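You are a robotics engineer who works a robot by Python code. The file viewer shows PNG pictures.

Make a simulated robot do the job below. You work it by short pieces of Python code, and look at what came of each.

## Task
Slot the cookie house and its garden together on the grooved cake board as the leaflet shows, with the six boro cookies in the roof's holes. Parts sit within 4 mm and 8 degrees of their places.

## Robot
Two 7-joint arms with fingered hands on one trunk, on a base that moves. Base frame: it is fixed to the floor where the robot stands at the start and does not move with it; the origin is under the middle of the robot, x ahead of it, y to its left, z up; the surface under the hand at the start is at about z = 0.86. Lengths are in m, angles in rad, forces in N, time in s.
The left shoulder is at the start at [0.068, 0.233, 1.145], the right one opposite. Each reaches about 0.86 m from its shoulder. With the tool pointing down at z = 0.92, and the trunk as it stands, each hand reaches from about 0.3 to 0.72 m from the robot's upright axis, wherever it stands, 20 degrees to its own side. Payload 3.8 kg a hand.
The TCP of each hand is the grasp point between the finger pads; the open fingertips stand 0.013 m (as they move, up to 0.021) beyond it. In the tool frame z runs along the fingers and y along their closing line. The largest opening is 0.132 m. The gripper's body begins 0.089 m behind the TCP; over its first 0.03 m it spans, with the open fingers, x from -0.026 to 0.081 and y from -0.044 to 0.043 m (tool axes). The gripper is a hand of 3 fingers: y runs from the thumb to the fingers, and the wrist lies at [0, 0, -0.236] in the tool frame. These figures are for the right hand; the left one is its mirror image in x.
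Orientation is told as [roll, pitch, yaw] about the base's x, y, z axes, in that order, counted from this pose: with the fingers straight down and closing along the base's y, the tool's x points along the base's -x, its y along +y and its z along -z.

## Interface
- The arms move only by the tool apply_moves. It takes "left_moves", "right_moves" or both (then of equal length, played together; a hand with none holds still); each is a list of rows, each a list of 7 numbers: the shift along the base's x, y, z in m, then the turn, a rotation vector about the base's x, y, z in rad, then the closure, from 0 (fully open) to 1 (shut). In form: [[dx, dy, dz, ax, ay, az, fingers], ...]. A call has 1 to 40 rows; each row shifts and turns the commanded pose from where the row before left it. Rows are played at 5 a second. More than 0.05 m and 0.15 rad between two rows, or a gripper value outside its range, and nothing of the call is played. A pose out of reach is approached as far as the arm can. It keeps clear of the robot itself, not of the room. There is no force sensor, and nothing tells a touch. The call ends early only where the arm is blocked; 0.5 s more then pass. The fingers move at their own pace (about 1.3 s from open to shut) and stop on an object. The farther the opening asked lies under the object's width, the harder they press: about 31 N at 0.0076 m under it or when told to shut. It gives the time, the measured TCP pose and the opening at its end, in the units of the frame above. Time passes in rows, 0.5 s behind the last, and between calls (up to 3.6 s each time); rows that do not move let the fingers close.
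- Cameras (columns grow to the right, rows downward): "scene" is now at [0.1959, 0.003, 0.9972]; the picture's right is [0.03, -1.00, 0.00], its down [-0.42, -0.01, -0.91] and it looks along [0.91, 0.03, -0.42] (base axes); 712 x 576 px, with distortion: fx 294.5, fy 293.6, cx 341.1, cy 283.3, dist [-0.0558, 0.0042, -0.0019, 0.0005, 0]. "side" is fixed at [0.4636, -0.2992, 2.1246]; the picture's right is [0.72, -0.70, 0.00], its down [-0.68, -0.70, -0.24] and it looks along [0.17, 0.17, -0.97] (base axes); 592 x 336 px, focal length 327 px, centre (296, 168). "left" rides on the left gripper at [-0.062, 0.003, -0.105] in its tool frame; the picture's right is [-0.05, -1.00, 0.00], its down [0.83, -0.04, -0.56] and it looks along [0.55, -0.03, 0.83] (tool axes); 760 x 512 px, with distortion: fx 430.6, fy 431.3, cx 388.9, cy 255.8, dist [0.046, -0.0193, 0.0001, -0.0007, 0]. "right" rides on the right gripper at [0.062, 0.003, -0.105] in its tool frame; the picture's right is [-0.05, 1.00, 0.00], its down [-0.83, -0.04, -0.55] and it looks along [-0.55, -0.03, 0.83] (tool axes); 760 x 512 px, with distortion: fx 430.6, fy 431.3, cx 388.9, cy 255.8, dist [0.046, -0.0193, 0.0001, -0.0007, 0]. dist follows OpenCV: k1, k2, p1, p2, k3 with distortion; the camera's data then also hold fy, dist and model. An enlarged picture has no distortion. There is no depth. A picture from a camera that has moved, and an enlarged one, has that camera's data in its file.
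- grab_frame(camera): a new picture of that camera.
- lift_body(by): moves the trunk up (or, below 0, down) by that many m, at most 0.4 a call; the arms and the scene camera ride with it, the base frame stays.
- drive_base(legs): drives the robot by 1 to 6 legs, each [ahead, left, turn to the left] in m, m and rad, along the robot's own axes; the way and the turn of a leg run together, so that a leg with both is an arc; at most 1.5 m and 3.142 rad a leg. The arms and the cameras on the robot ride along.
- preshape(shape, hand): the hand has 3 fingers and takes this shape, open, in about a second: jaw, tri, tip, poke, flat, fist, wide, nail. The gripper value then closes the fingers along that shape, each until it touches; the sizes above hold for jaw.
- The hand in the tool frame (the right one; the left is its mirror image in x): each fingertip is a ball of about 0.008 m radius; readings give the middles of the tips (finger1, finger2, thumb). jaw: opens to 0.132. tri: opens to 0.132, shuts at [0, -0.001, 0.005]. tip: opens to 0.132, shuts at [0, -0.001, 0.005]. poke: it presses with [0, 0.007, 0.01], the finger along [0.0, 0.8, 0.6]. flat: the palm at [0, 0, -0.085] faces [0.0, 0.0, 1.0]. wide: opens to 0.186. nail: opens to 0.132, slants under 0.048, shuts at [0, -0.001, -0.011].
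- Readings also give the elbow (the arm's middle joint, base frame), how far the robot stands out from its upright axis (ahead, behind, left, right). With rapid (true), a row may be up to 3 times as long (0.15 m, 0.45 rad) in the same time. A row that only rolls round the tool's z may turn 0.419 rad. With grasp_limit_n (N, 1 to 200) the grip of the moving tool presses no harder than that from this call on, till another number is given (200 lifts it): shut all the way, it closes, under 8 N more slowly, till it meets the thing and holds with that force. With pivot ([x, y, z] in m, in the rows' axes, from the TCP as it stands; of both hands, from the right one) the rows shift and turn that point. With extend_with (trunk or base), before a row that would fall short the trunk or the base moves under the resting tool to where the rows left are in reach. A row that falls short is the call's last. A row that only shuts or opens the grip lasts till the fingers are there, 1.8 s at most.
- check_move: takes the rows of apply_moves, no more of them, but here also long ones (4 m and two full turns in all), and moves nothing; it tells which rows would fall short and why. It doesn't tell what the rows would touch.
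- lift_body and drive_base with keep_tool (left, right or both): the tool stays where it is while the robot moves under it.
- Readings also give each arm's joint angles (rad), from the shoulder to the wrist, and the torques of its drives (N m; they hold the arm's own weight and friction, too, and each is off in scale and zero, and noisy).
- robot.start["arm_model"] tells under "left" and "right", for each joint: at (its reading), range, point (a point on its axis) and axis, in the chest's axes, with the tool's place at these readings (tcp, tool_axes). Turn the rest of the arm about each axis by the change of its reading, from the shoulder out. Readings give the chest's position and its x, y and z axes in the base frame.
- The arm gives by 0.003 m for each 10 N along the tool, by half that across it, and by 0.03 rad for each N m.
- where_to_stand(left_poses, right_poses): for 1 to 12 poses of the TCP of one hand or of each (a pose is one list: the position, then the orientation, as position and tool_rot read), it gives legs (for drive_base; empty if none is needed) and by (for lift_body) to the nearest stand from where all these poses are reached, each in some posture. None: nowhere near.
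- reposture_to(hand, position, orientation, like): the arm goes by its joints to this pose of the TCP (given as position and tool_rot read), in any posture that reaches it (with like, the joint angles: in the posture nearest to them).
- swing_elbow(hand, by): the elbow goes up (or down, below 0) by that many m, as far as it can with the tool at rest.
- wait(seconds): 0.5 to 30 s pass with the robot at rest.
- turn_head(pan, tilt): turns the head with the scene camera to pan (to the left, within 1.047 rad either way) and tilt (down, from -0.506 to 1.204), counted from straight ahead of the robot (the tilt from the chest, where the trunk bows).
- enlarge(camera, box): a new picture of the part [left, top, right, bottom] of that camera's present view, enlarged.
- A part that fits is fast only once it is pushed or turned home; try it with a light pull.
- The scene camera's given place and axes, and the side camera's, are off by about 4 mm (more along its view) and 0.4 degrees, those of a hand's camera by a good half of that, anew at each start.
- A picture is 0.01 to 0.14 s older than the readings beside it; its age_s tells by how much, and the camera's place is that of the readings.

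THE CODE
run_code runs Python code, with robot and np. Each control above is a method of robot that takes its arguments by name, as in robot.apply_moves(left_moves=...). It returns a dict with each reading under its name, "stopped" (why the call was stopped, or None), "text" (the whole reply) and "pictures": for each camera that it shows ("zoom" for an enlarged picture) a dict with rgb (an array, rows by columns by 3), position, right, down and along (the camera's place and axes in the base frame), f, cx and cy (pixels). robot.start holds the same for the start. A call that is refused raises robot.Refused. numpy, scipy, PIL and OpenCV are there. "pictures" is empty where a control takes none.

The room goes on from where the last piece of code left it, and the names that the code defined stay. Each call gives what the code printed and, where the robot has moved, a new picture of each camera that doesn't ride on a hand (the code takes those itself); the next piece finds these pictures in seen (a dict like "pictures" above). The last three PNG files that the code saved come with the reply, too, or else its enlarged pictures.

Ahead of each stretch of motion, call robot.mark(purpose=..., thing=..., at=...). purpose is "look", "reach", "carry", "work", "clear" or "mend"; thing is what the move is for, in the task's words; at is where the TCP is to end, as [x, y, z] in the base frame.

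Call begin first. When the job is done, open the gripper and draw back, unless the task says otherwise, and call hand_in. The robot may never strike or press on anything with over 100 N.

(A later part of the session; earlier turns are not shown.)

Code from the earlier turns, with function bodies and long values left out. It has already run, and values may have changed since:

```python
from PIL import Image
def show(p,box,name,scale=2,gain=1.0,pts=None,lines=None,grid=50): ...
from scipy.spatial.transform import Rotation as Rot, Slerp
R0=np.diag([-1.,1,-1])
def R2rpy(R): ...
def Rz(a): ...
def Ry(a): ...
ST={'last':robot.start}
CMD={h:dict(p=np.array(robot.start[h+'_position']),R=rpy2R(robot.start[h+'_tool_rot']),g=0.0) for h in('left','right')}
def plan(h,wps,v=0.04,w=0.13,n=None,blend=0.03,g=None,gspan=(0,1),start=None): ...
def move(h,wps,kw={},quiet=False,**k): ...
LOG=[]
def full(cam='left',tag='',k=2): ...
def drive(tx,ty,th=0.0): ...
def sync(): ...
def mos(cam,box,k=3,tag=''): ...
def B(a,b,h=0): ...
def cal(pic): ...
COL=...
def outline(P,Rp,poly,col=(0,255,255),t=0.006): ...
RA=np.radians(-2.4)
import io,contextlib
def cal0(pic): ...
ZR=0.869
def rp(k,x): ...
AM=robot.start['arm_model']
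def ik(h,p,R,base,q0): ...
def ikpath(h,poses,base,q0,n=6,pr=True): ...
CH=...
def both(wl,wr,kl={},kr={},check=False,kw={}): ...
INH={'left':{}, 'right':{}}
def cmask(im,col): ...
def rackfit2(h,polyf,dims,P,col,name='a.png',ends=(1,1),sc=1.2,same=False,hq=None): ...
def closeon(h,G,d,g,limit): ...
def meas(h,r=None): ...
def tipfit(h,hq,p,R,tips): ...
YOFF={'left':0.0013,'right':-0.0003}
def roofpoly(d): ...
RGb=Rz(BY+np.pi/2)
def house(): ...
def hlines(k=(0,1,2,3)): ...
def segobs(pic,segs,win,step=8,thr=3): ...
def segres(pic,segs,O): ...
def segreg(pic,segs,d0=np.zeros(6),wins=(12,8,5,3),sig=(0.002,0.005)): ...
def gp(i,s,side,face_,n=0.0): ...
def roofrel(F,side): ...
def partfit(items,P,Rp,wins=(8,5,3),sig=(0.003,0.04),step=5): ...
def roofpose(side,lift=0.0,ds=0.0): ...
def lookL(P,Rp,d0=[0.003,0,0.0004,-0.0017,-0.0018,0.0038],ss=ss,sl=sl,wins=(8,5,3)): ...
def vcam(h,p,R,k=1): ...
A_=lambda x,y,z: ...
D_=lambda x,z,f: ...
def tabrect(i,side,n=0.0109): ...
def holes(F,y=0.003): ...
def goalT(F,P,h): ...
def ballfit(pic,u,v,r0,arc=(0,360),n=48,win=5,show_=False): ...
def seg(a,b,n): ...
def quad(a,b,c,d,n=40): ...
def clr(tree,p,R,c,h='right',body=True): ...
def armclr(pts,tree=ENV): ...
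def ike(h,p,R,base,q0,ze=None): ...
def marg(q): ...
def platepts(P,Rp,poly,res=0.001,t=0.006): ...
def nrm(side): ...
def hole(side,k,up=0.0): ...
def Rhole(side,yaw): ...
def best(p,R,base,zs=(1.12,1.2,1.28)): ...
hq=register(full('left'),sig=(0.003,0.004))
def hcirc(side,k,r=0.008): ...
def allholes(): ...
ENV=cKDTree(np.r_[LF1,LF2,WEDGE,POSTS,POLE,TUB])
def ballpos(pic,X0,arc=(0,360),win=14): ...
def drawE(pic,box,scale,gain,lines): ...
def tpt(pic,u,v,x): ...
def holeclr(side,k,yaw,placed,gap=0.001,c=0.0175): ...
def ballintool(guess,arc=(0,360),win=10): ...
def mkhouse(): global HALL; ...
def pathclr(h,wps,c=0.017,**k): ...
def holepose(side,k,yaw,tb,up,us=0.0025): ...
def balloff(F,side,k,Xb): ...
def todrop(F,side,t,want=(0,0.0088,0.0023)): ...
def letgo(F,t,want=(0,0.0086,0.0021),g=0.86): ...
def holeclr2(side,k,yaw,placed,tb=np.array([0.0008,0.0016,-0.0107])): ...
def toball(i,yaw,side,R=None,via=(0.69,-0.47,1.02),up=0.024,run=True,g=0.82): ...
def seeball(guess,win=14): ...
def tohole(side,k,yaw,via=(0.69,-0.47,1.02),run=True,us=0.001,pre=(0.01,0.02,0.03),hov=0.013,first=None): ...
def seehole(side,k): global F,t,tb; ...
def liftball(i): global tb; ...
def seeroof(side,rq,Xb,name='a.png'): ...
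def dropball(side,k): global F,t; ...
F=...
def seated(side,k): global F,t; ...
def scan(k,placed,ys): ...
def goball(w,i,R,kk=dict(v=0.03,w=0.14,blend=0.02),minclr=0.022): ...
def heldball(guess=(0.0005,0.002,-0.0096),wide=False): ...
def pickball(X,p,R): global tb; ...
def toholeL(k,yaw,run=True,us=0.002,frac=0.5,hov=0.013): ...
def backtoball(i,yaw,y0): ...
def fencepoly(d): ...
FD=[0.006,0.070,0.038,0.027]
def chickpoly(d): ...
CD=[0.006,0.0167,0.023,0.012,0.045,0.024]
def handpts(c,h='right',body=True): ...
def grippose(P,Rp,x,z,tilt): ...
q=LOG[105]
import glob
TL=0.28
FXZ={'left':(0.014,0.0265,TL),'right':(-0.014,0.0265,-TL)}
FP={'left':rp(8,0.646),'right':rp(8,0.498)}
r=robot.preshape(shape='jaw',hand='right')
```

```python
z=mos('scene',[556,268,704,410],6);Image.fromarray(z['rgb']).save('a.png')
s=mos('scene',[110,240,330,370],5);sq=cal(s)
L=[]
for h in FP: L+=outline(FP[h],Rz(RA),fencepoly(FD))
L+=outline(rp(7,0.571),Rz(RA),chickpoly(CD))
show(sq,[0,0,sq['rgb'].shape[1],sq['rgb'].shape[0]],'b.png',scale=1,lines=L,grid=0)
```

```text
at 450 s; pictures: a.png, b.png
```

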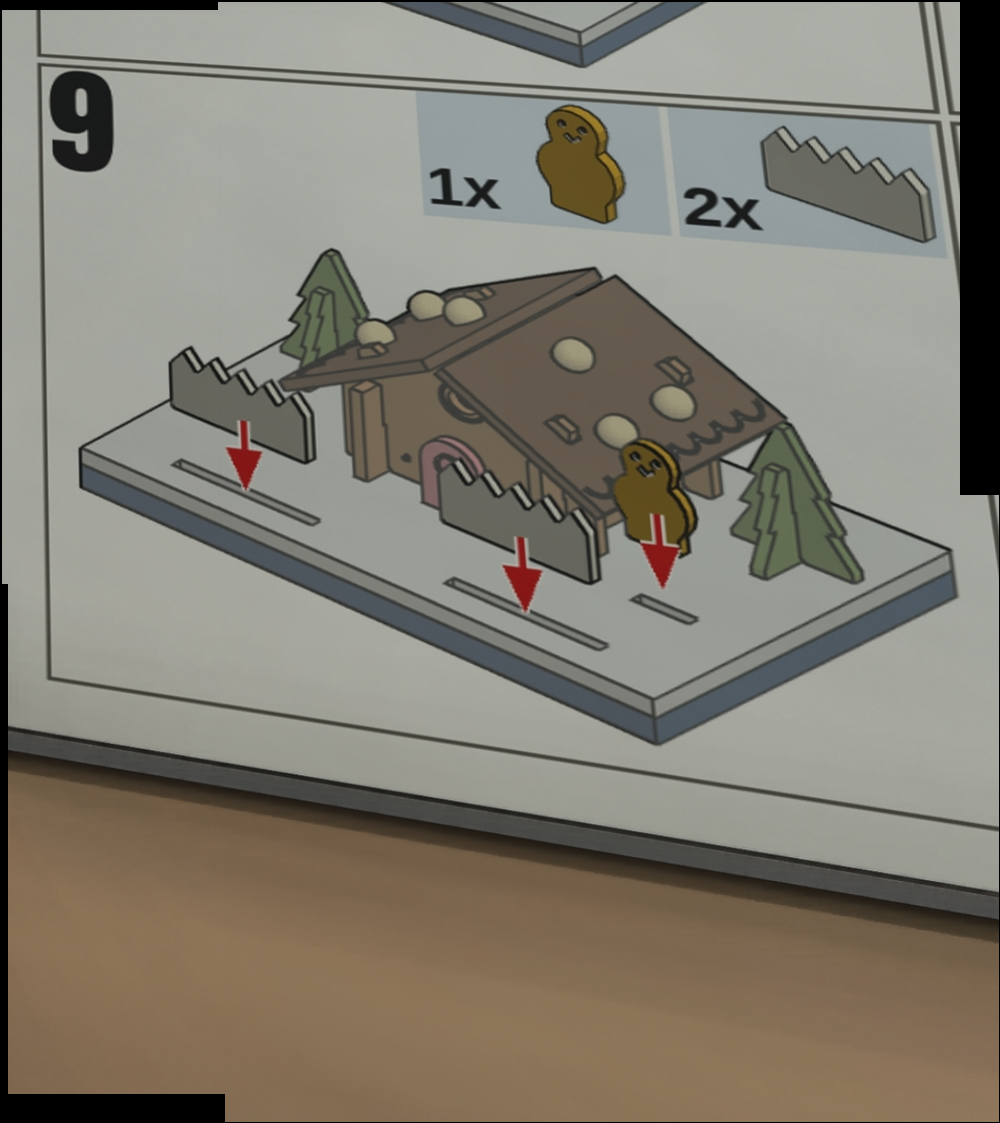

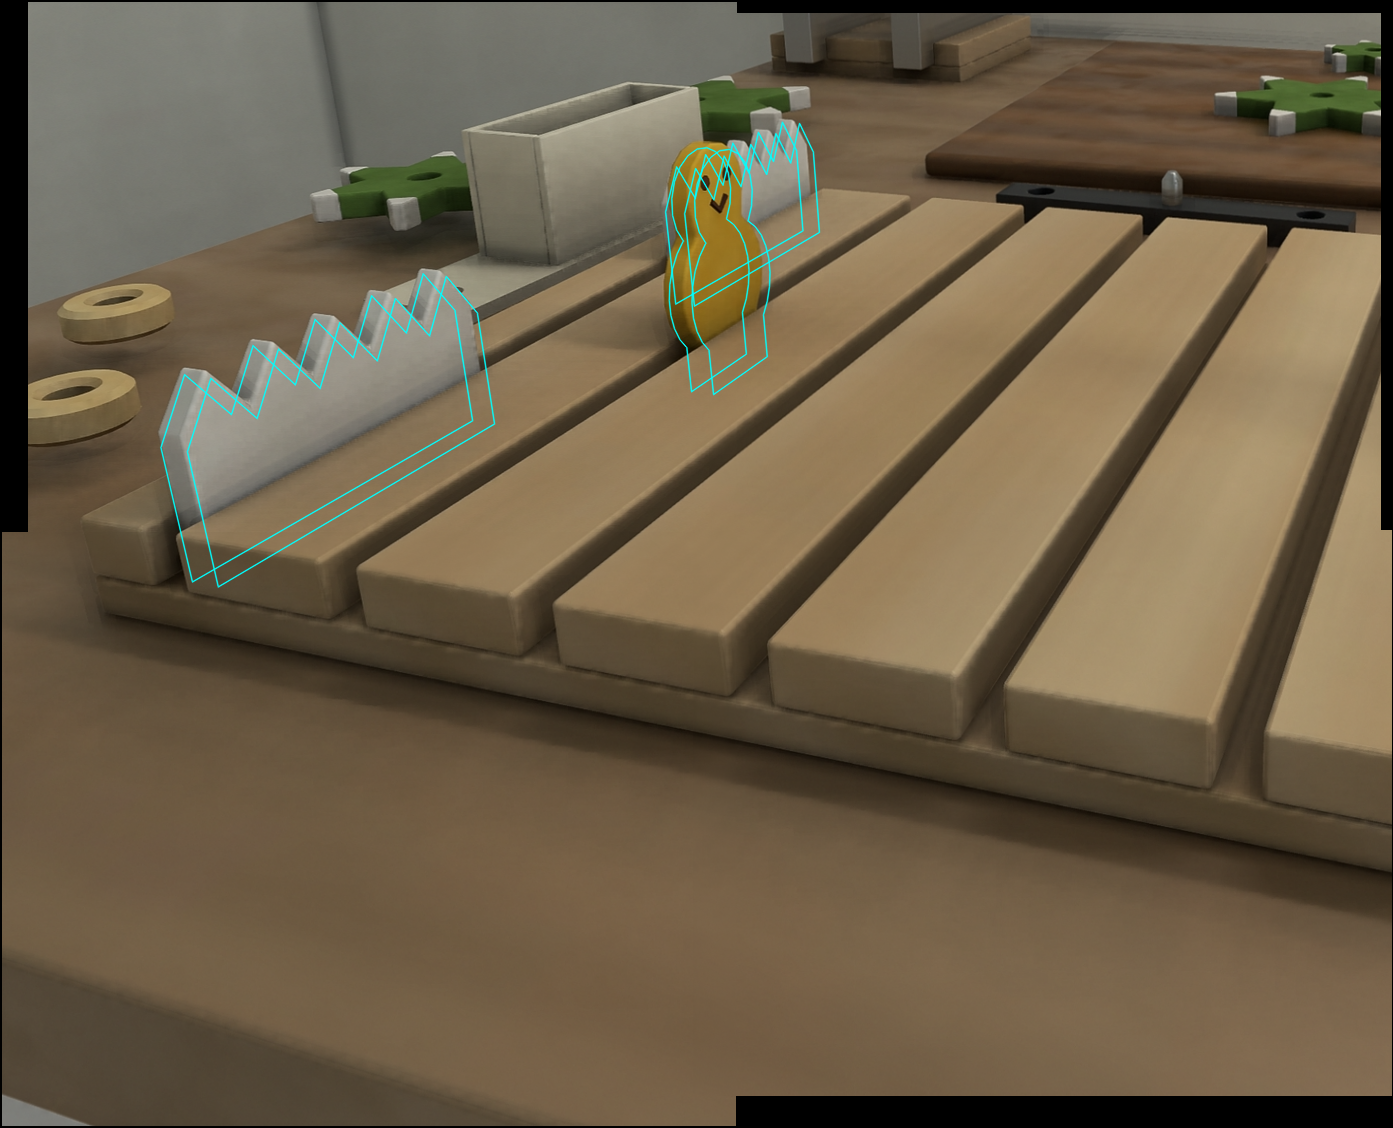

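```python
GP={h:grippose(FP[h],Rz(RA),*FXZ[h]) for h in FP}
pl,Rl=GP['left'];pr_,Rr=GP['right']
wl=[(pl+[-0.01,0,0.075],Rl),(pl+[0,0,0.035],Rl)]
wr=[(np.array([0.47,0.25,1.05]),Rz(RA)@Ry(-TL/2)@R0),(pr_+[0,-0.015,0.085],Rr),(pr_+[0,0,0.035],Rr)]
kl=dict(g=0.84,v=0.03);kr=dict(g=0.84,gspan=(0,0.7))
r=both(wl,wr,kl,kr,check=True)
```

```text
15 every row is in reach
left fingertips at the last pose, as now bent (base frame): [[0.672, 0.522, 0.927], [0.649, 0.524, 0.933], [0.659, 0.48, 0.931]]
right fingertips at the last pose, as now bent (base frame): [[0.477, 0.581, 0.926], [0.5, 0.58, 0.933], [0.483, 0.435, 0.93]]
at 450 s; pictures: scene, side
```

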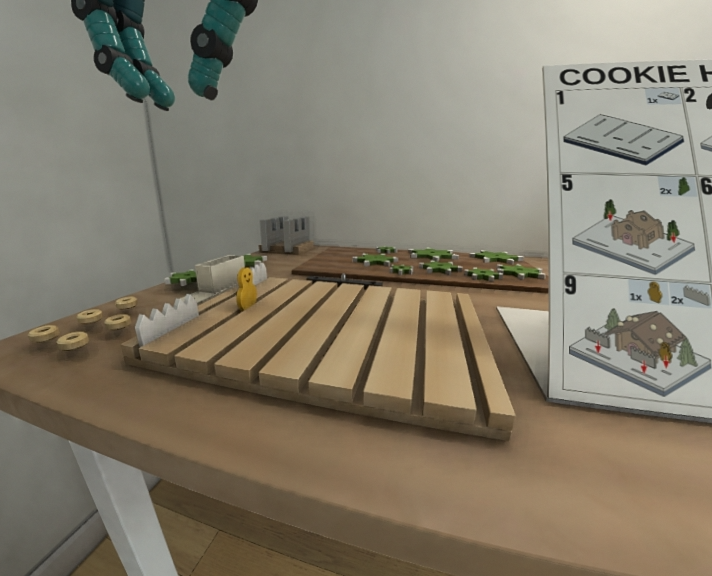

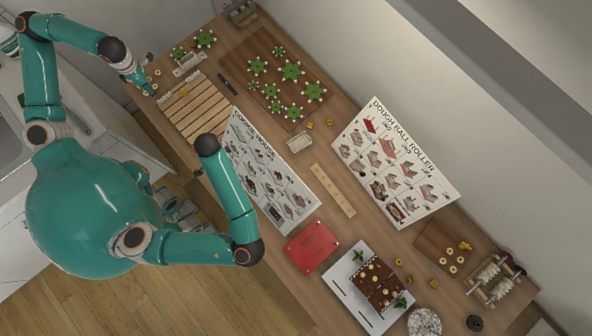

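```python
robot.mark(purpose='reach',thing='fence (far one in the rack)',at=pl.tolist())
r=move('left',wl,g=0.84)
F=rackfit2('left',fencepoly,FD,FP['left'],'white',name='a.png')
hq=F['pics'][0];Image.fromarray(hq['rgb']).resize((1100,743)).save('b.png')
```

```text
t 451.8 stopped None base [0.086, 0.2587, 0.012]
left [0.6611 0.5016 0.9337] [-0.004, 0.281, -0.046] w 0.0223 err mm [-0.1  1.4 -1.1] rot [-0.004  0.001 -0.003] elbow [0.451, 0.6194, 1.1703] q [1.881, 0.885, -1.429, 0.995, -1.283, 1.775, -1.105]
Traceback (most recent call last):
  File "code208", line 3, in <module>
    F=rackfit2('left',fencepoly,FD,FP['left'],'white',name='a.png')
  File "code88", line 15, in rackfit2
    lab,_=label(binary_closing(prof,np.ones(7)));k=np.bincount(lab)[1:].argmax()+1;v0,v1=vs[lab==k][[0,-1]]+[-0.5,0.5]
                                                   ~~~~~~~~~~~~~~~~~~~~~~~~~~~^^
ValueError: attempt to get argmax of an empty sequence
at 452 s; pictures: scene, side, 1411_zoom.png, 1412_zoom.png, 1413_zoom.png
```

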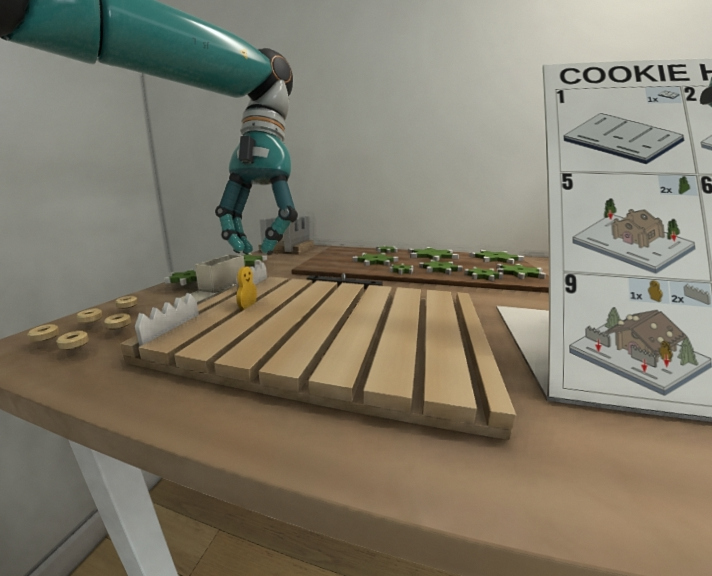

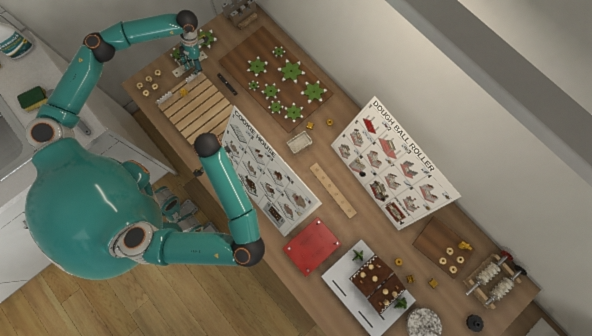

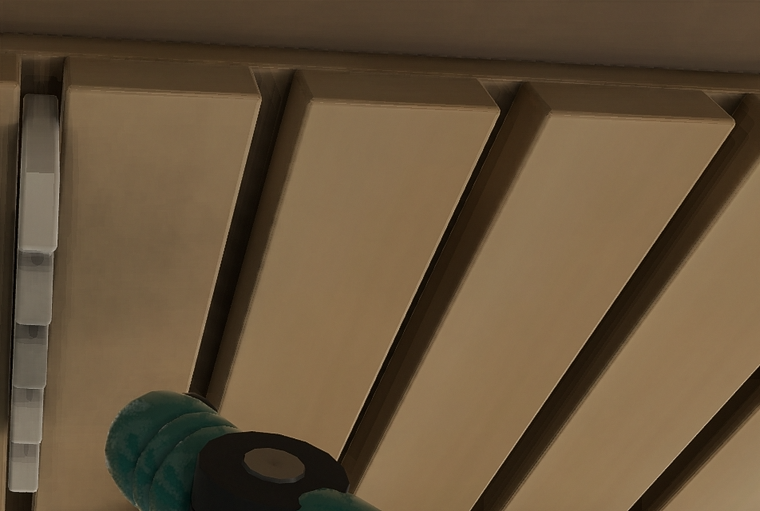

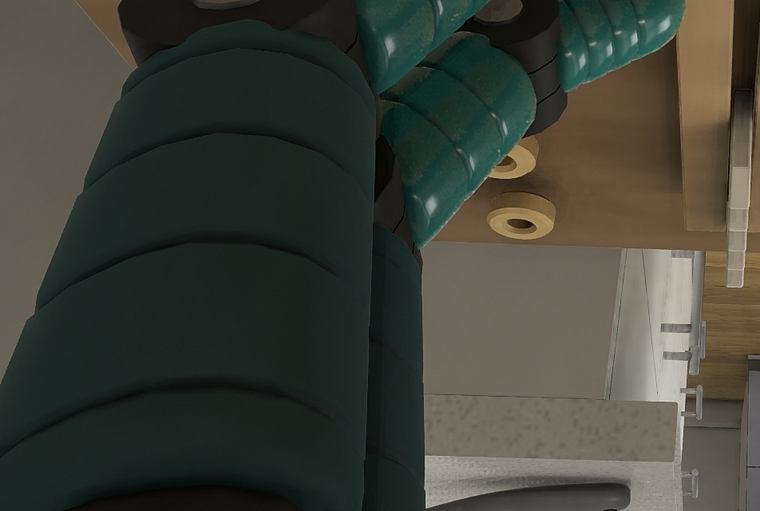

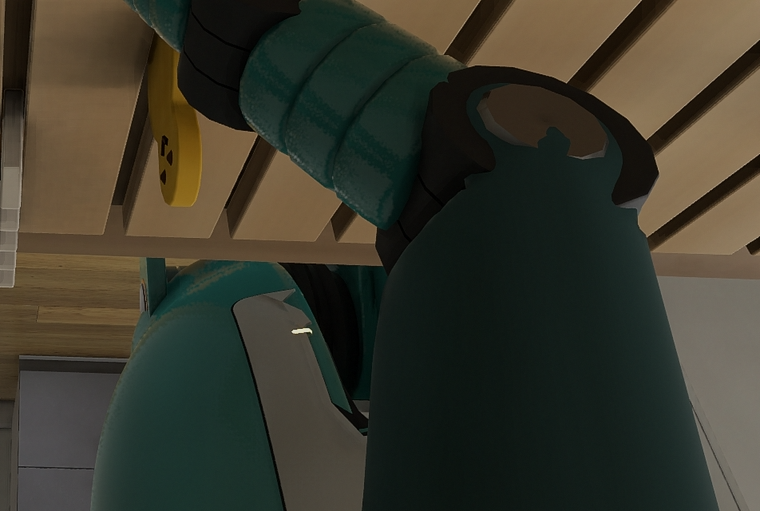

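```python
hq=cal0(LOG[-1]);print(hq['cam'],hq['rgb'].shape)
L=[]
for h in FP: L+=outline(FP[h],Rz(RA),fencepoly(FD))
L+=outline(rp(7,0.571),Rz(RA),chickpoly(CD))
show(hq,[500,0,1000,830],'a.png',scale=1.6,gain=1.4,lines=L,grid=50)
for v in (110,150,200,300,350,420,470): print(v,hq['rgb'][v,765],hq['rgb'][v,850],hq['rgb'][v,735])
```

```text
left (1005, 1488, 3)
110 [72 61 48] [130 106  76] [123 100  71]
150 [100  89  74] [124 101  72] [75 62 44]
200 [133 121 104] [118  95  69] [58 46 30]
300 [115 106  91] [112  92  66] [49 41 27]
350 [98 92 79] [124 101  72] [42 34 22]
420 [127 118 102] [29 47 36] [58 47 33]
470 [146 136 120] [20 47 40] [52 39 20]
at 452 s; pictures: a.png
```

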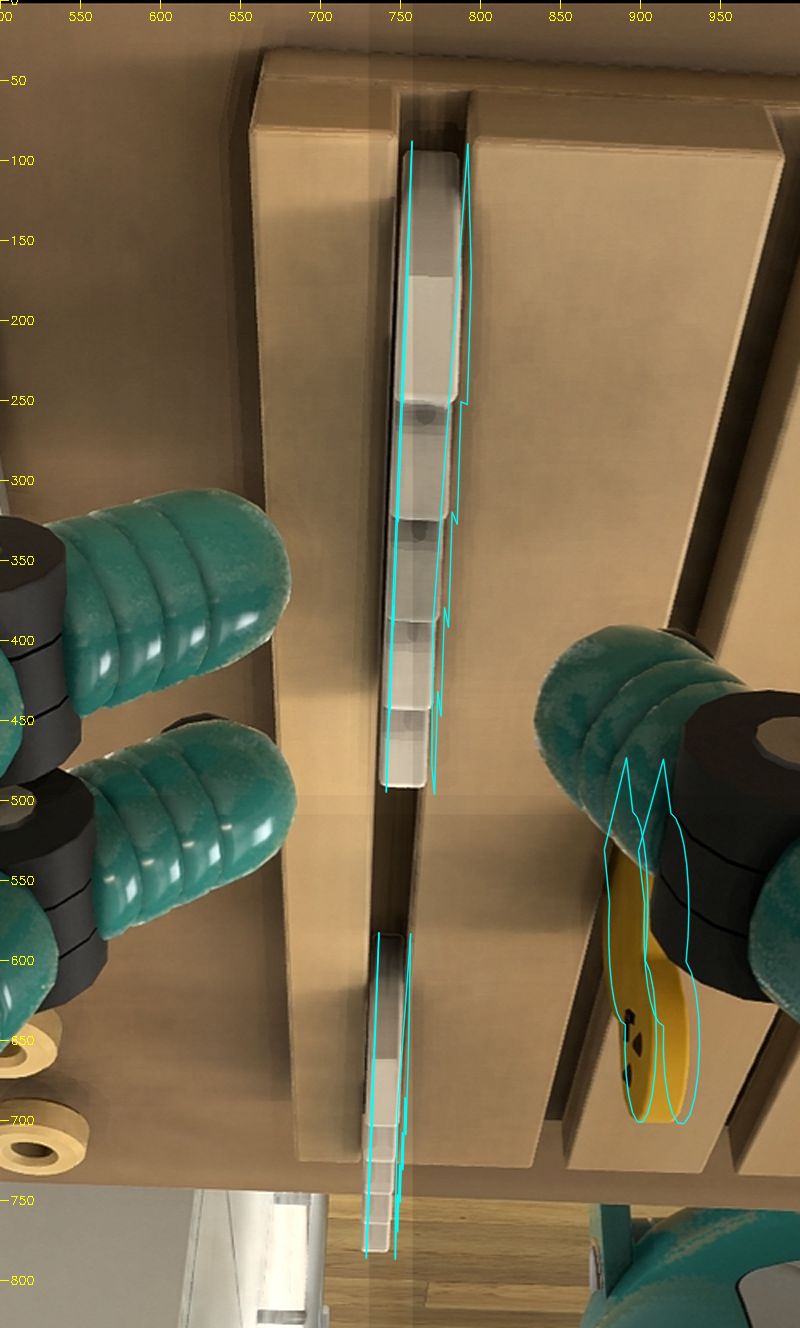

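```python
print(CH)
_cm0=cmask
def cmask(im,col):
    if col!='white': return _cm0(im,col)
    c=im.astype(np.float32).transpose(2,0,1);return (c[2]>0.66*c[0])&(c[0]>50)&(c[0]>0.85*c[1])
COL['white']=lambda c:c[2]>0.66*c[0] and c[0]>50 and c[0]>0.85*c[1]
F=rackfit2('left',fencepoly,FD,FP['left'],'white',name='a.png',hq=hq,sc=1.4);FFL=F
with contextlib.redirect_stdout(io.StringIO()): pass
F2=rackfit2('left',fencepoly,FD,FP['right'],'white',name='b.png',hq=hq,sc=2,ends=(0,1))
print(FP)
p,R=meas('left');print(tipfit('left',hq,p,R,ST['last']['left_fingertips']),ST['last']['left_fingertips'])
```

```text
{'brown': array([ 1.,  0., -1.]), 'dark': array([ 1. , -0.5, -0.5]), 'green': array([ 0.,  1., -1.]), 'pink': array([ 1., -1.,  0.]), 'yellow': array([ 0.5,  0.5, -1. ])}
left part [0.6458 0.5018 0.869 ] ends [-0.7  0.7] TCP in part [14.4  0.9 65. ]
left part [0.5008 0.5081 0.869 ] ends [-0.] TCP in part [159.5   0.6  65. ]
{'left': array([0.646 , 0.5008, 0.869 ]), 'right': array([0.498 , 0.5071, 0.869 ])}
[[ 0.0177 -0.0014]
 [ 0.0177  0.0021]
 [-0.0202  0.0006]] [[-0.0129, 0.0189, 0.0046], [0.013, 0.0192, 0.0043], [0.0004, -0.0197, 0.0043]]
at 452 s; pictures: a.png, b.png
```

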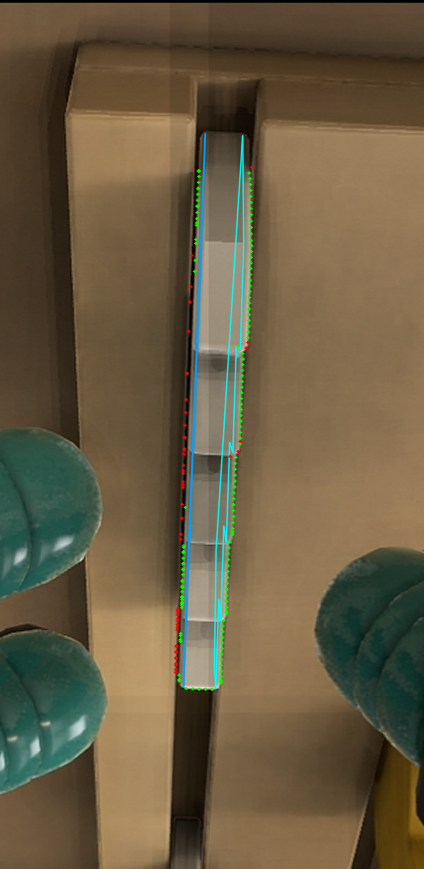

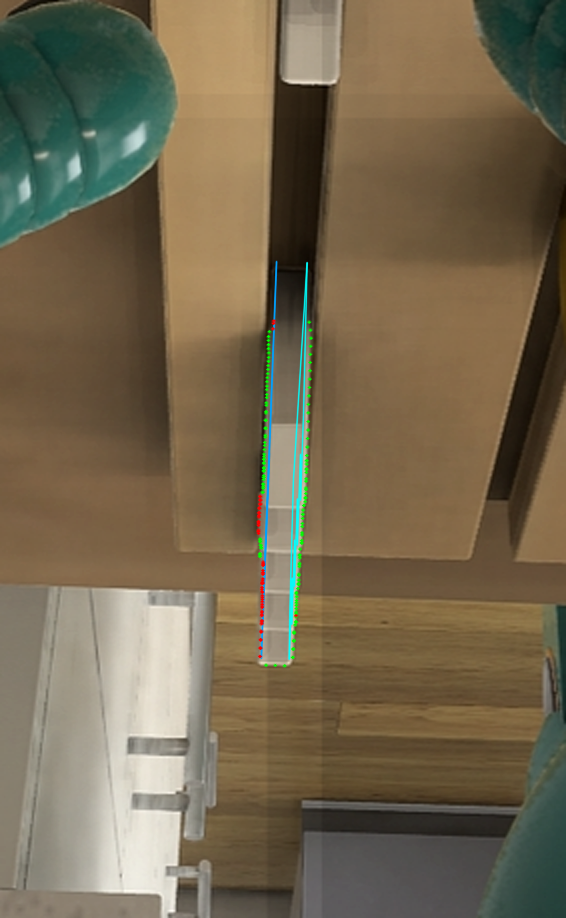

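```python
p,R=meas('left');Rp=Rz(RA)
tgt=np.array([0.0135+0.00124+0.0015,YOFF['left'],0.027+0.0043]);d=Rp@(tgt-Rp.T@(p-FFL['P']));d[2]-=0.0004;print(d)
r=move('left',[(CMD['left']['p']+d,None)],v=0.015,g=0.88)
F=rackfit2('left',fencepoly,FD,FFL['P'],'white',name='a.png',sc=1.0);FFL2=F
Image.fromarray(F['pics'][0]['rgb']).resize((1100,743)).save('b.png')
s=mos('scene',[205,215,305,315],6);sq=cal(s);show(sq,[0,0,sq['rgb'].shape[1],sq['rgb'].shape[0]],'c.png',scale=1,lines=outline(F['P'],Rp,fencepoly(FD)),grid=0)
```

```text
[ 0.0018  0.0004 -0.0341]
t 453.3 stopped None base [0.086, 0.2587, 0.012]
left [0.6621 0.5011 0.8998] [-0.005, 0.276, -0.05] w 0.0158 err mm [-1.   0.5 -0.9] rot [-0.005 -0.004 -0.007] elbow [0.4529, 0.6168, 1.1531] q [1.831, 0.862, -1.436, 0.984, -1.304, 1.719, -1.115]
left part [0.6284 0.5018 0.869 ] ends [-24.5  20.8] TCP in part [35.2  1.1 31.2]
at 453 s; pictures: scene, side, a.png, b.png, c.png
```

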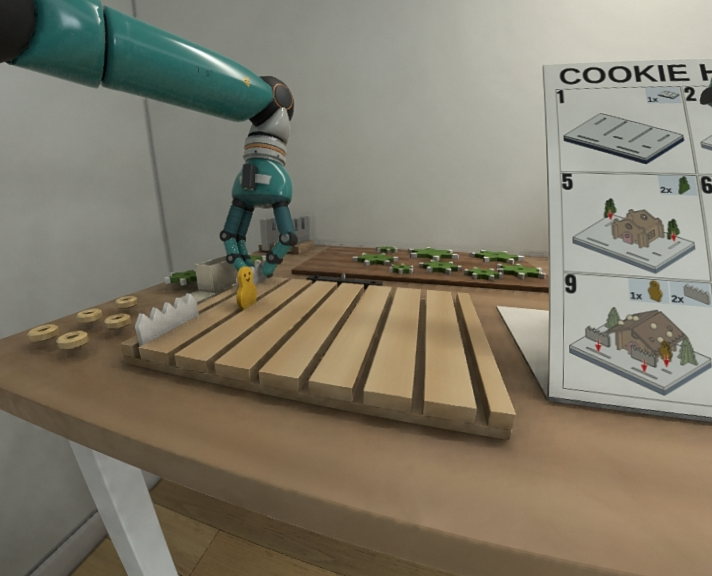

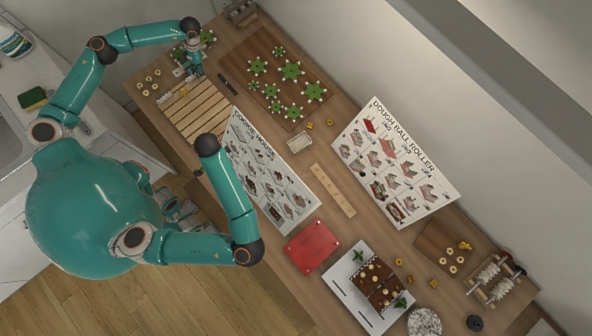

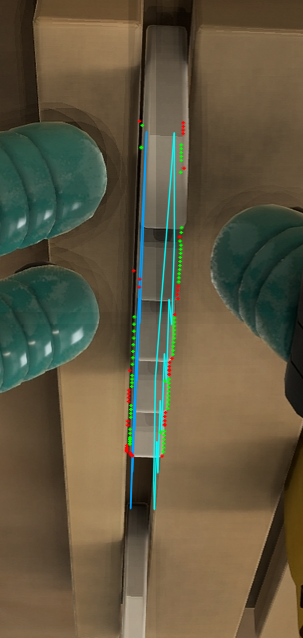

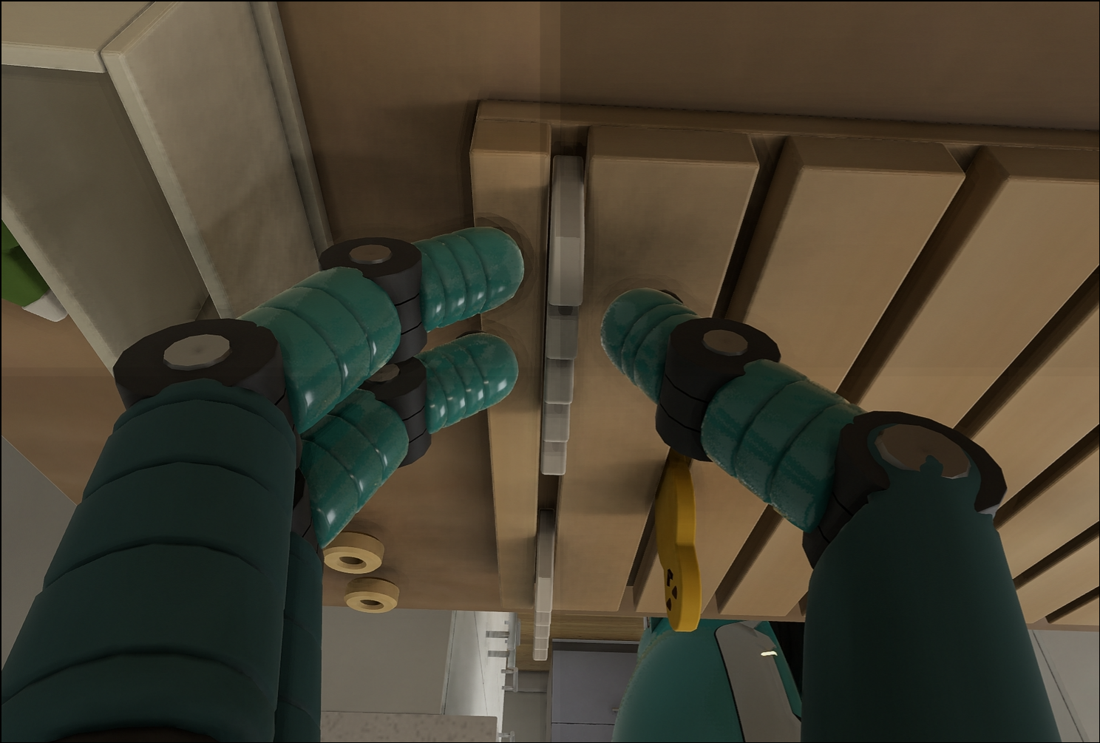

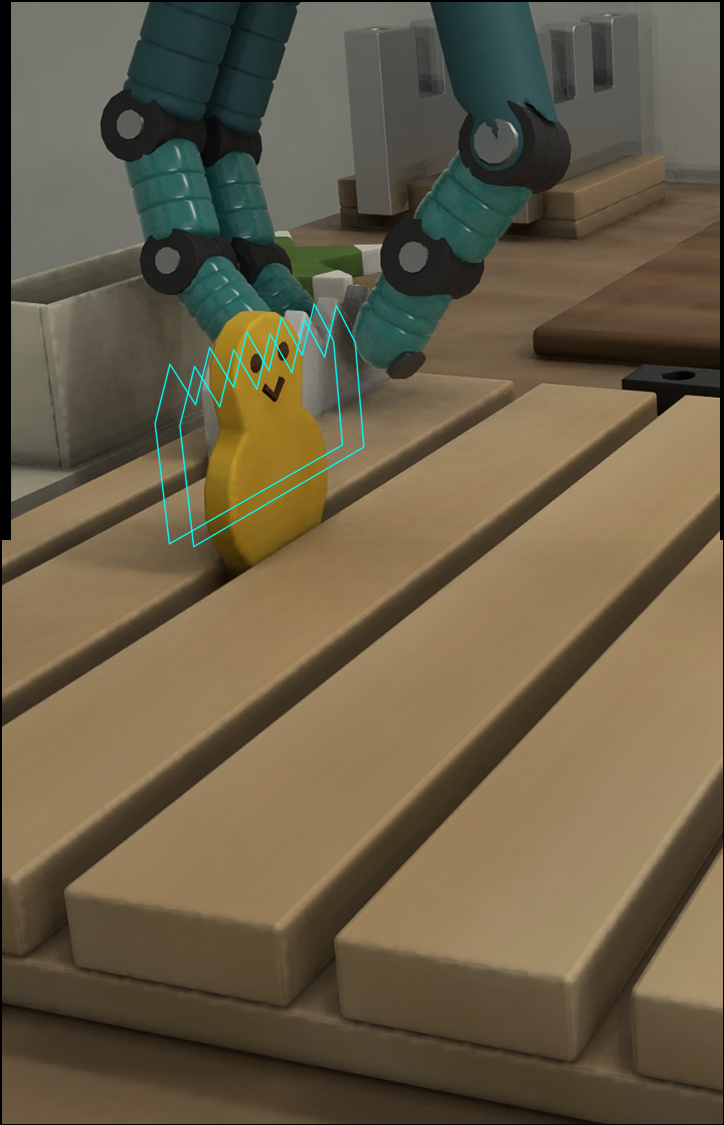

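```python
hq=FFL2['pics'][0];p,R=meas('left');tips=[p+R@np.array(t) for t in ST['last']['left_fingertips']]
show(hq,[560,170,960,700],'a.png',scale=2.2,gain=1.4,lines=outline(FFL['P'],Rp,fencepoly(FD)),pts=tips,grid=50)
print([(Rp.T@(t-FFL['P'])*1000).round(1) for t in tips])
print(tipfit('left',hq,p,R,ST['last']['left_fingertips']),ST['last']['left_fingertips'])
```

```text
[array([28.2, 16.5, 22.6]), array([ 4.8, 16.5, 28.8]), array([ 16.6, -16.8,  27.6])]
[[ 0.0139 -0.002 ]
 [ 0.0152  0.0021]
 [-0.0171  0.0005]] [[-0.0123, 0.0162, 0.0054], [0.0119, 0.0161, 0.0059], [0.0001, -0.0172, 0.0039]]
at 453 s; pictures: a.png
```

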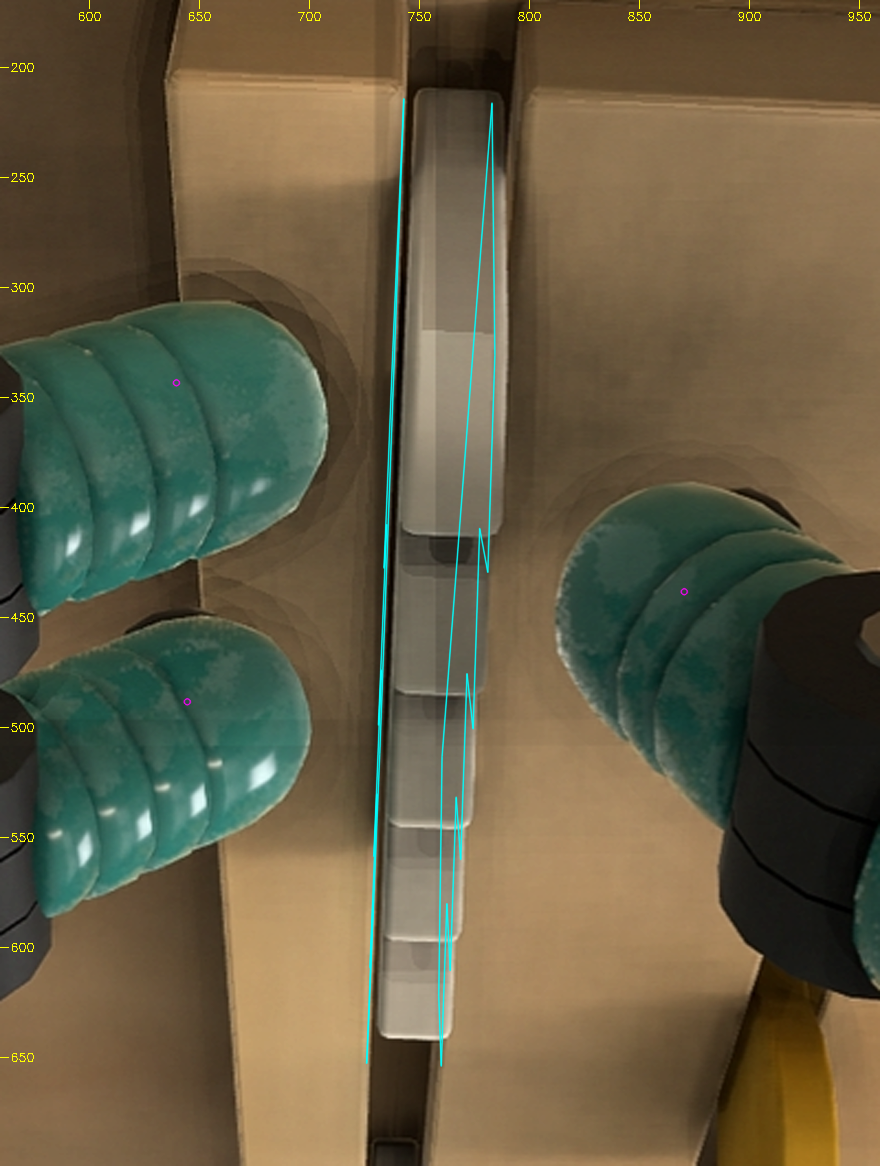

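```python
G=dict(P=FFL['P']+Rp@[0.003,-0.0007,0],R=Rp)
r=closeon('left',G,np.zeros(3),0.98,14)
hq=cal0(full('left'));p,R=meas('left')
show(hq,[560,170,960,700],'a.png',scale=2.0,gain=1.4,lines=outline(G['P'],Rp,fencepoly(FD)),grid=50);print(INH['left'])
```

```text
t 454.3 stopped None base [0.086, 0.2587, 0.012]
left [0.6621 0.5014 0.9002] [-0.005, 0.276, -0.05] w 0.0062 err mm [-1.   0.8 -0.5] rot [-0.005 -0.004 -0.007] elbow [0.4537, 0.6174, 1.1533] q [1.833, 0.864, -1.436, 0.986, -1.304, 1.721, -1.115]
[[-0.0111, 0.0087, 0.0035], [0.0115, 0.0085, 0.0037], [0.0, -0.0086, 0.0025]]
{'t': array([ 0.0055, -0.0013,  0.0345]), 'R': array([[-0.9618,  0.0039,  0.2736],
       [ 0.0028,  1.    , -0.0044],
       [-0.2736, -0.0035, -0.9618]])}
at 454 s; pictures: scene, side, a.png
```

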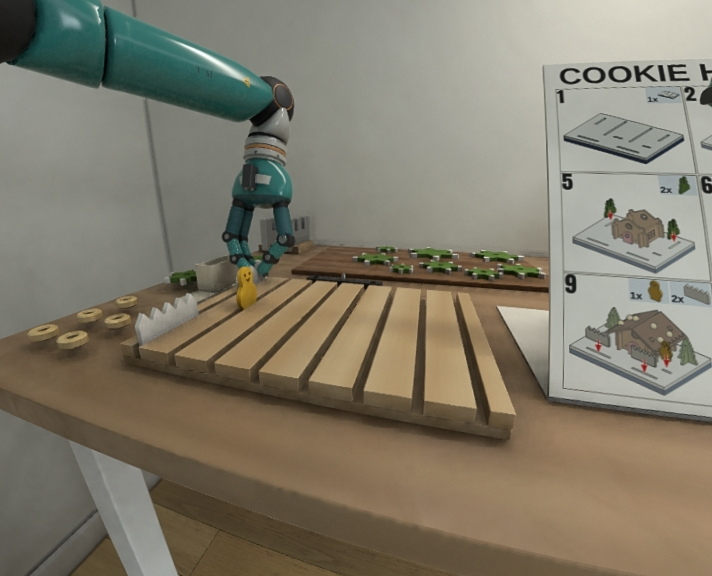

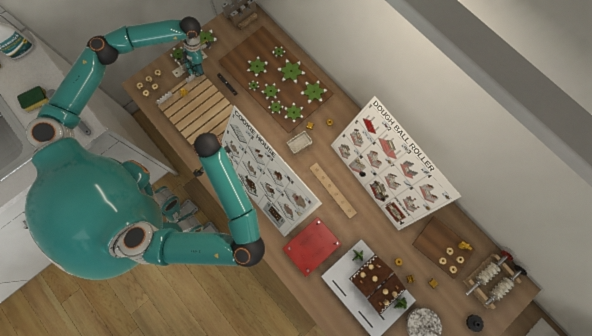

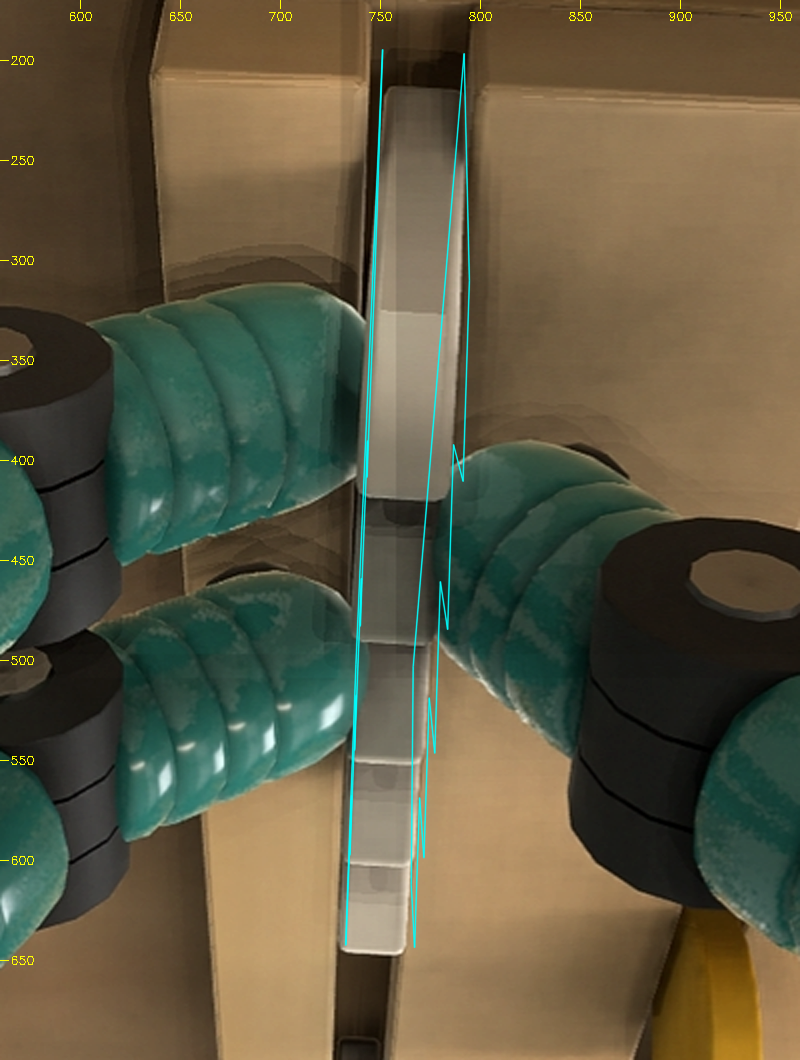

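```python
def armballs(h,pts,p,R,c=0.02):
    H=handpts(c,h);A=np.c_[H[:,:3]@R.T+p,H[:,3]]
    return np.r_[A,np.c_[seg(pts[5],pts[3],15),np.linspace(0.036,0.048,15)],np.c_[seg(pts[3],pts[1],12),np.full(12,0.055)]]
def simboth(wl,wr,kl={},kr={}):
    a,ea=plan('left',wl,**kl) if wl else ([],CMD['left']);b,eb=plan('right',wr,**kr) if wr else ([],CMD['right']);n=max(len(a),len(b))
    rows={'left':a+[[0]*7]*(n-len(a)),'right':b+[[0]*7]*(n-len(b))};S={h:[CMD[h]['p'].copy(),CMD[h]['R'].copy(),np.array(ST['last'][h+'_joint angles'])] for h in rows};base=ST['last']['robot x, y, heading'];D=[];Mg={h:9 for h in rows};E={h:9 for h in rows};HH={h:[] for h in rows}
    for i in range(n):
        A={}
        for h in rows:
            r_=rows[h][i];S[h][0]=S[h][0]+r_[:3];S[h][1]=Rot.from_rotvec(r_[3:6]).as_matrix()@S[h][1];q,e,er,pts=ik(h,S[h][0],S[h][1],base,S[h][2]);S[h][2]=q;rg=np.array(AM[h]['range'])
            Mg[h]=min(Mg[h],np.minimum(q-rg[:,0],rg[:,1]-q).min());A[h]=armballs(h,pts,*S[h][:2]);E[h]=min(E[h],(ENV.query(A[h][:,:3])[0]-A[h][:,3]).min());S[h].append(pts[3])
        D.append((np.linalg.norm(A['left'][:,None,:3]-A['right'][None,:,:3],axis=2)-A['left'][:,None,3]-A['right'][None,:,3]).min())
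    print(n,'arm-arm',(np.array(D)*1000).round().astype(int),'margins',Mg,'env',E,'elbows',[S[h][-1].round(2) for h in S])
p0,R0l=CMD['left']['p'],CMD['left']['R']
wl=[(p0+[0,0,0.05],None),(np.array([0.62,0.56,1.01]),Rz(0.5)@R0l),(np.array([0.55,0.66,1.06]),Rz(np.pi/2-0.02)@R0l)]
FP['right']=np.array([0.4995,0.5078,ZR]);pr_,Rr=grippose(FP['right'],Rz(RA),-0.0135,0.027,-TL)
wr=[(np.array([0.47,0.25,1.05]),Rz(RA)@Ry(-TL/2)@R0),(pr_+[0,-0.015,0.085],Rr),(pr_+[0,0,0.035],Rr)]
kl=dict(v=0.03,blend=0.02);kr=dict(g=0.84,gspan=(0,0.7),v=0.03)
simboth(wl,wr,kl,kr);r=both(wl,wr,kl,kr,check=True)
print(np.array(plan('left',wl,**kl)[0])[:4].round(4))
```

```text
19 arm-arm [361 360 340 323 308 294 276 253 233 215 199 186 170 149 127 108 100 102 101] margins {'left': np.float64(0.18341553577016345), 'right': np.float64(0.14199751854846965)} env {'left': np.float64(0.2848886515348039), 'right': np.float64(0.08134504514096999)} elbows [array([0.27, 0.78, 1.23]), array([0.42, 0.21, 1.17])]
19 every row is in reach
left fingertips at the last pose, as now bent (base frame): [[0.542, 0.673, 1.054], [0.541, 0.65, 1.06], [0.559, 0.66, 1.058]]
right fingertips at the last pose, as now bent (base frame): [[0.478, 0.582, 0.927], [0.502, 0.581, 0.933], [0.484, 0.433, 0.931]]
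[[ 0.      0.      0.0073 -0.     -0.      0.      0.98  ]
 [ 0.      0.      0.0219  0.      0.      0.      0.98  ]
 [-0.0039  0.0054  0.024  -0.     -0.      0.0358  0.98  ]
 [-0.01    0.0138  0.0161  0.      0.      0.1262  0.98  ]]
at 454 s; pictures: scene, side
```

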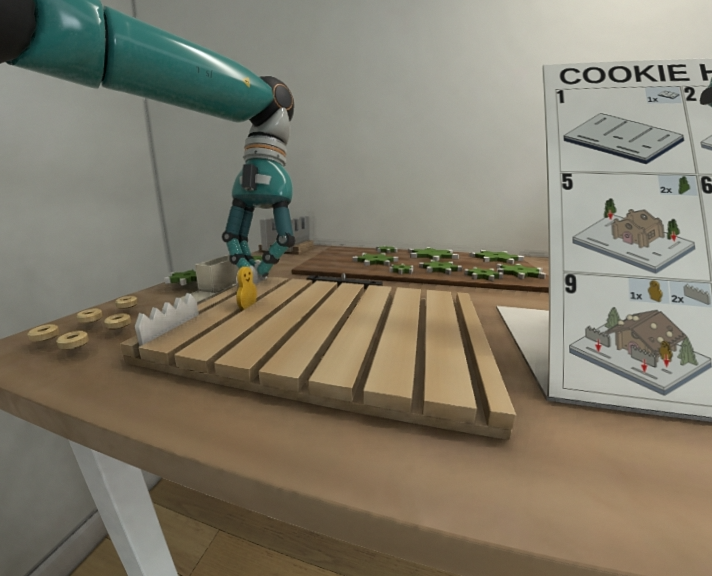

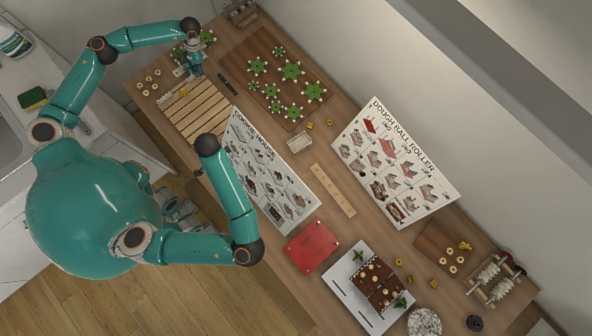

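```python
wl=[(p0+[0,0,0.055],None),(np.array([0.62,0.55,1.01]),Rz(0.5)@R0l),(np.array([0.55,0.62,1.06]),Rz(np.pi/2-0.02)@R0l)]
robot.mark(purpose='reach',thing='fence (near one in the rack), while the left hand lifts the other fence out',at=pr_.tolist())
r=both(wl,wr,kl,kr)
hq=cal0(full('right'))
F=rackfit2('right',fencepoly,FD,FP['right'],'white',name='a.png',hq=hq,sc=1.4);FFR=F
Image.fromarray(hq['rgb']).resize((1100,743)).save('b.png')
lq=cal0(full('left'));p,R=meas('left');show(lq,[500,120,1000,750],'c.png',scale=1.4,lines=outline(p+R@INH['left']['t'],R@INH['left']['R'],fencepoly(FD)))
```

```text
t 458.6 stopped None base [0.086, 0.2587, 0.012]
left [0.5501 0.622  1.0597] [-0.005, 0.275, 1.503] w 0.0057 err mm [ 0.1  2.  -0.3] rot [ 0.005 -0.005 -0.005] elbow [0.2755, 0.7791, 1.2351] q [1.932, 1.658, -1.335, 1.63, -1.025, 1.62, 0.38]
right [0.4859 0.5084 0.9345] [0.007, -0.274, -0.045] w 0.0206 err mm [ 1.1 -0.  -0.8] rot [ 0.007  0.006 -0.001] elbow [0.4227, 0.2118, 1.1744] q [2.149, -0.056, -1.333, 1.154, 1.433, -1.548, 0.145]
right part [0.4977 0.5101 0.869 ] ends [ 1.8 -1.9] TCP in part [-12.6  -1.4  64.5]
at 459 s; pictures: scene, side, a.png, b.png, c.png
```

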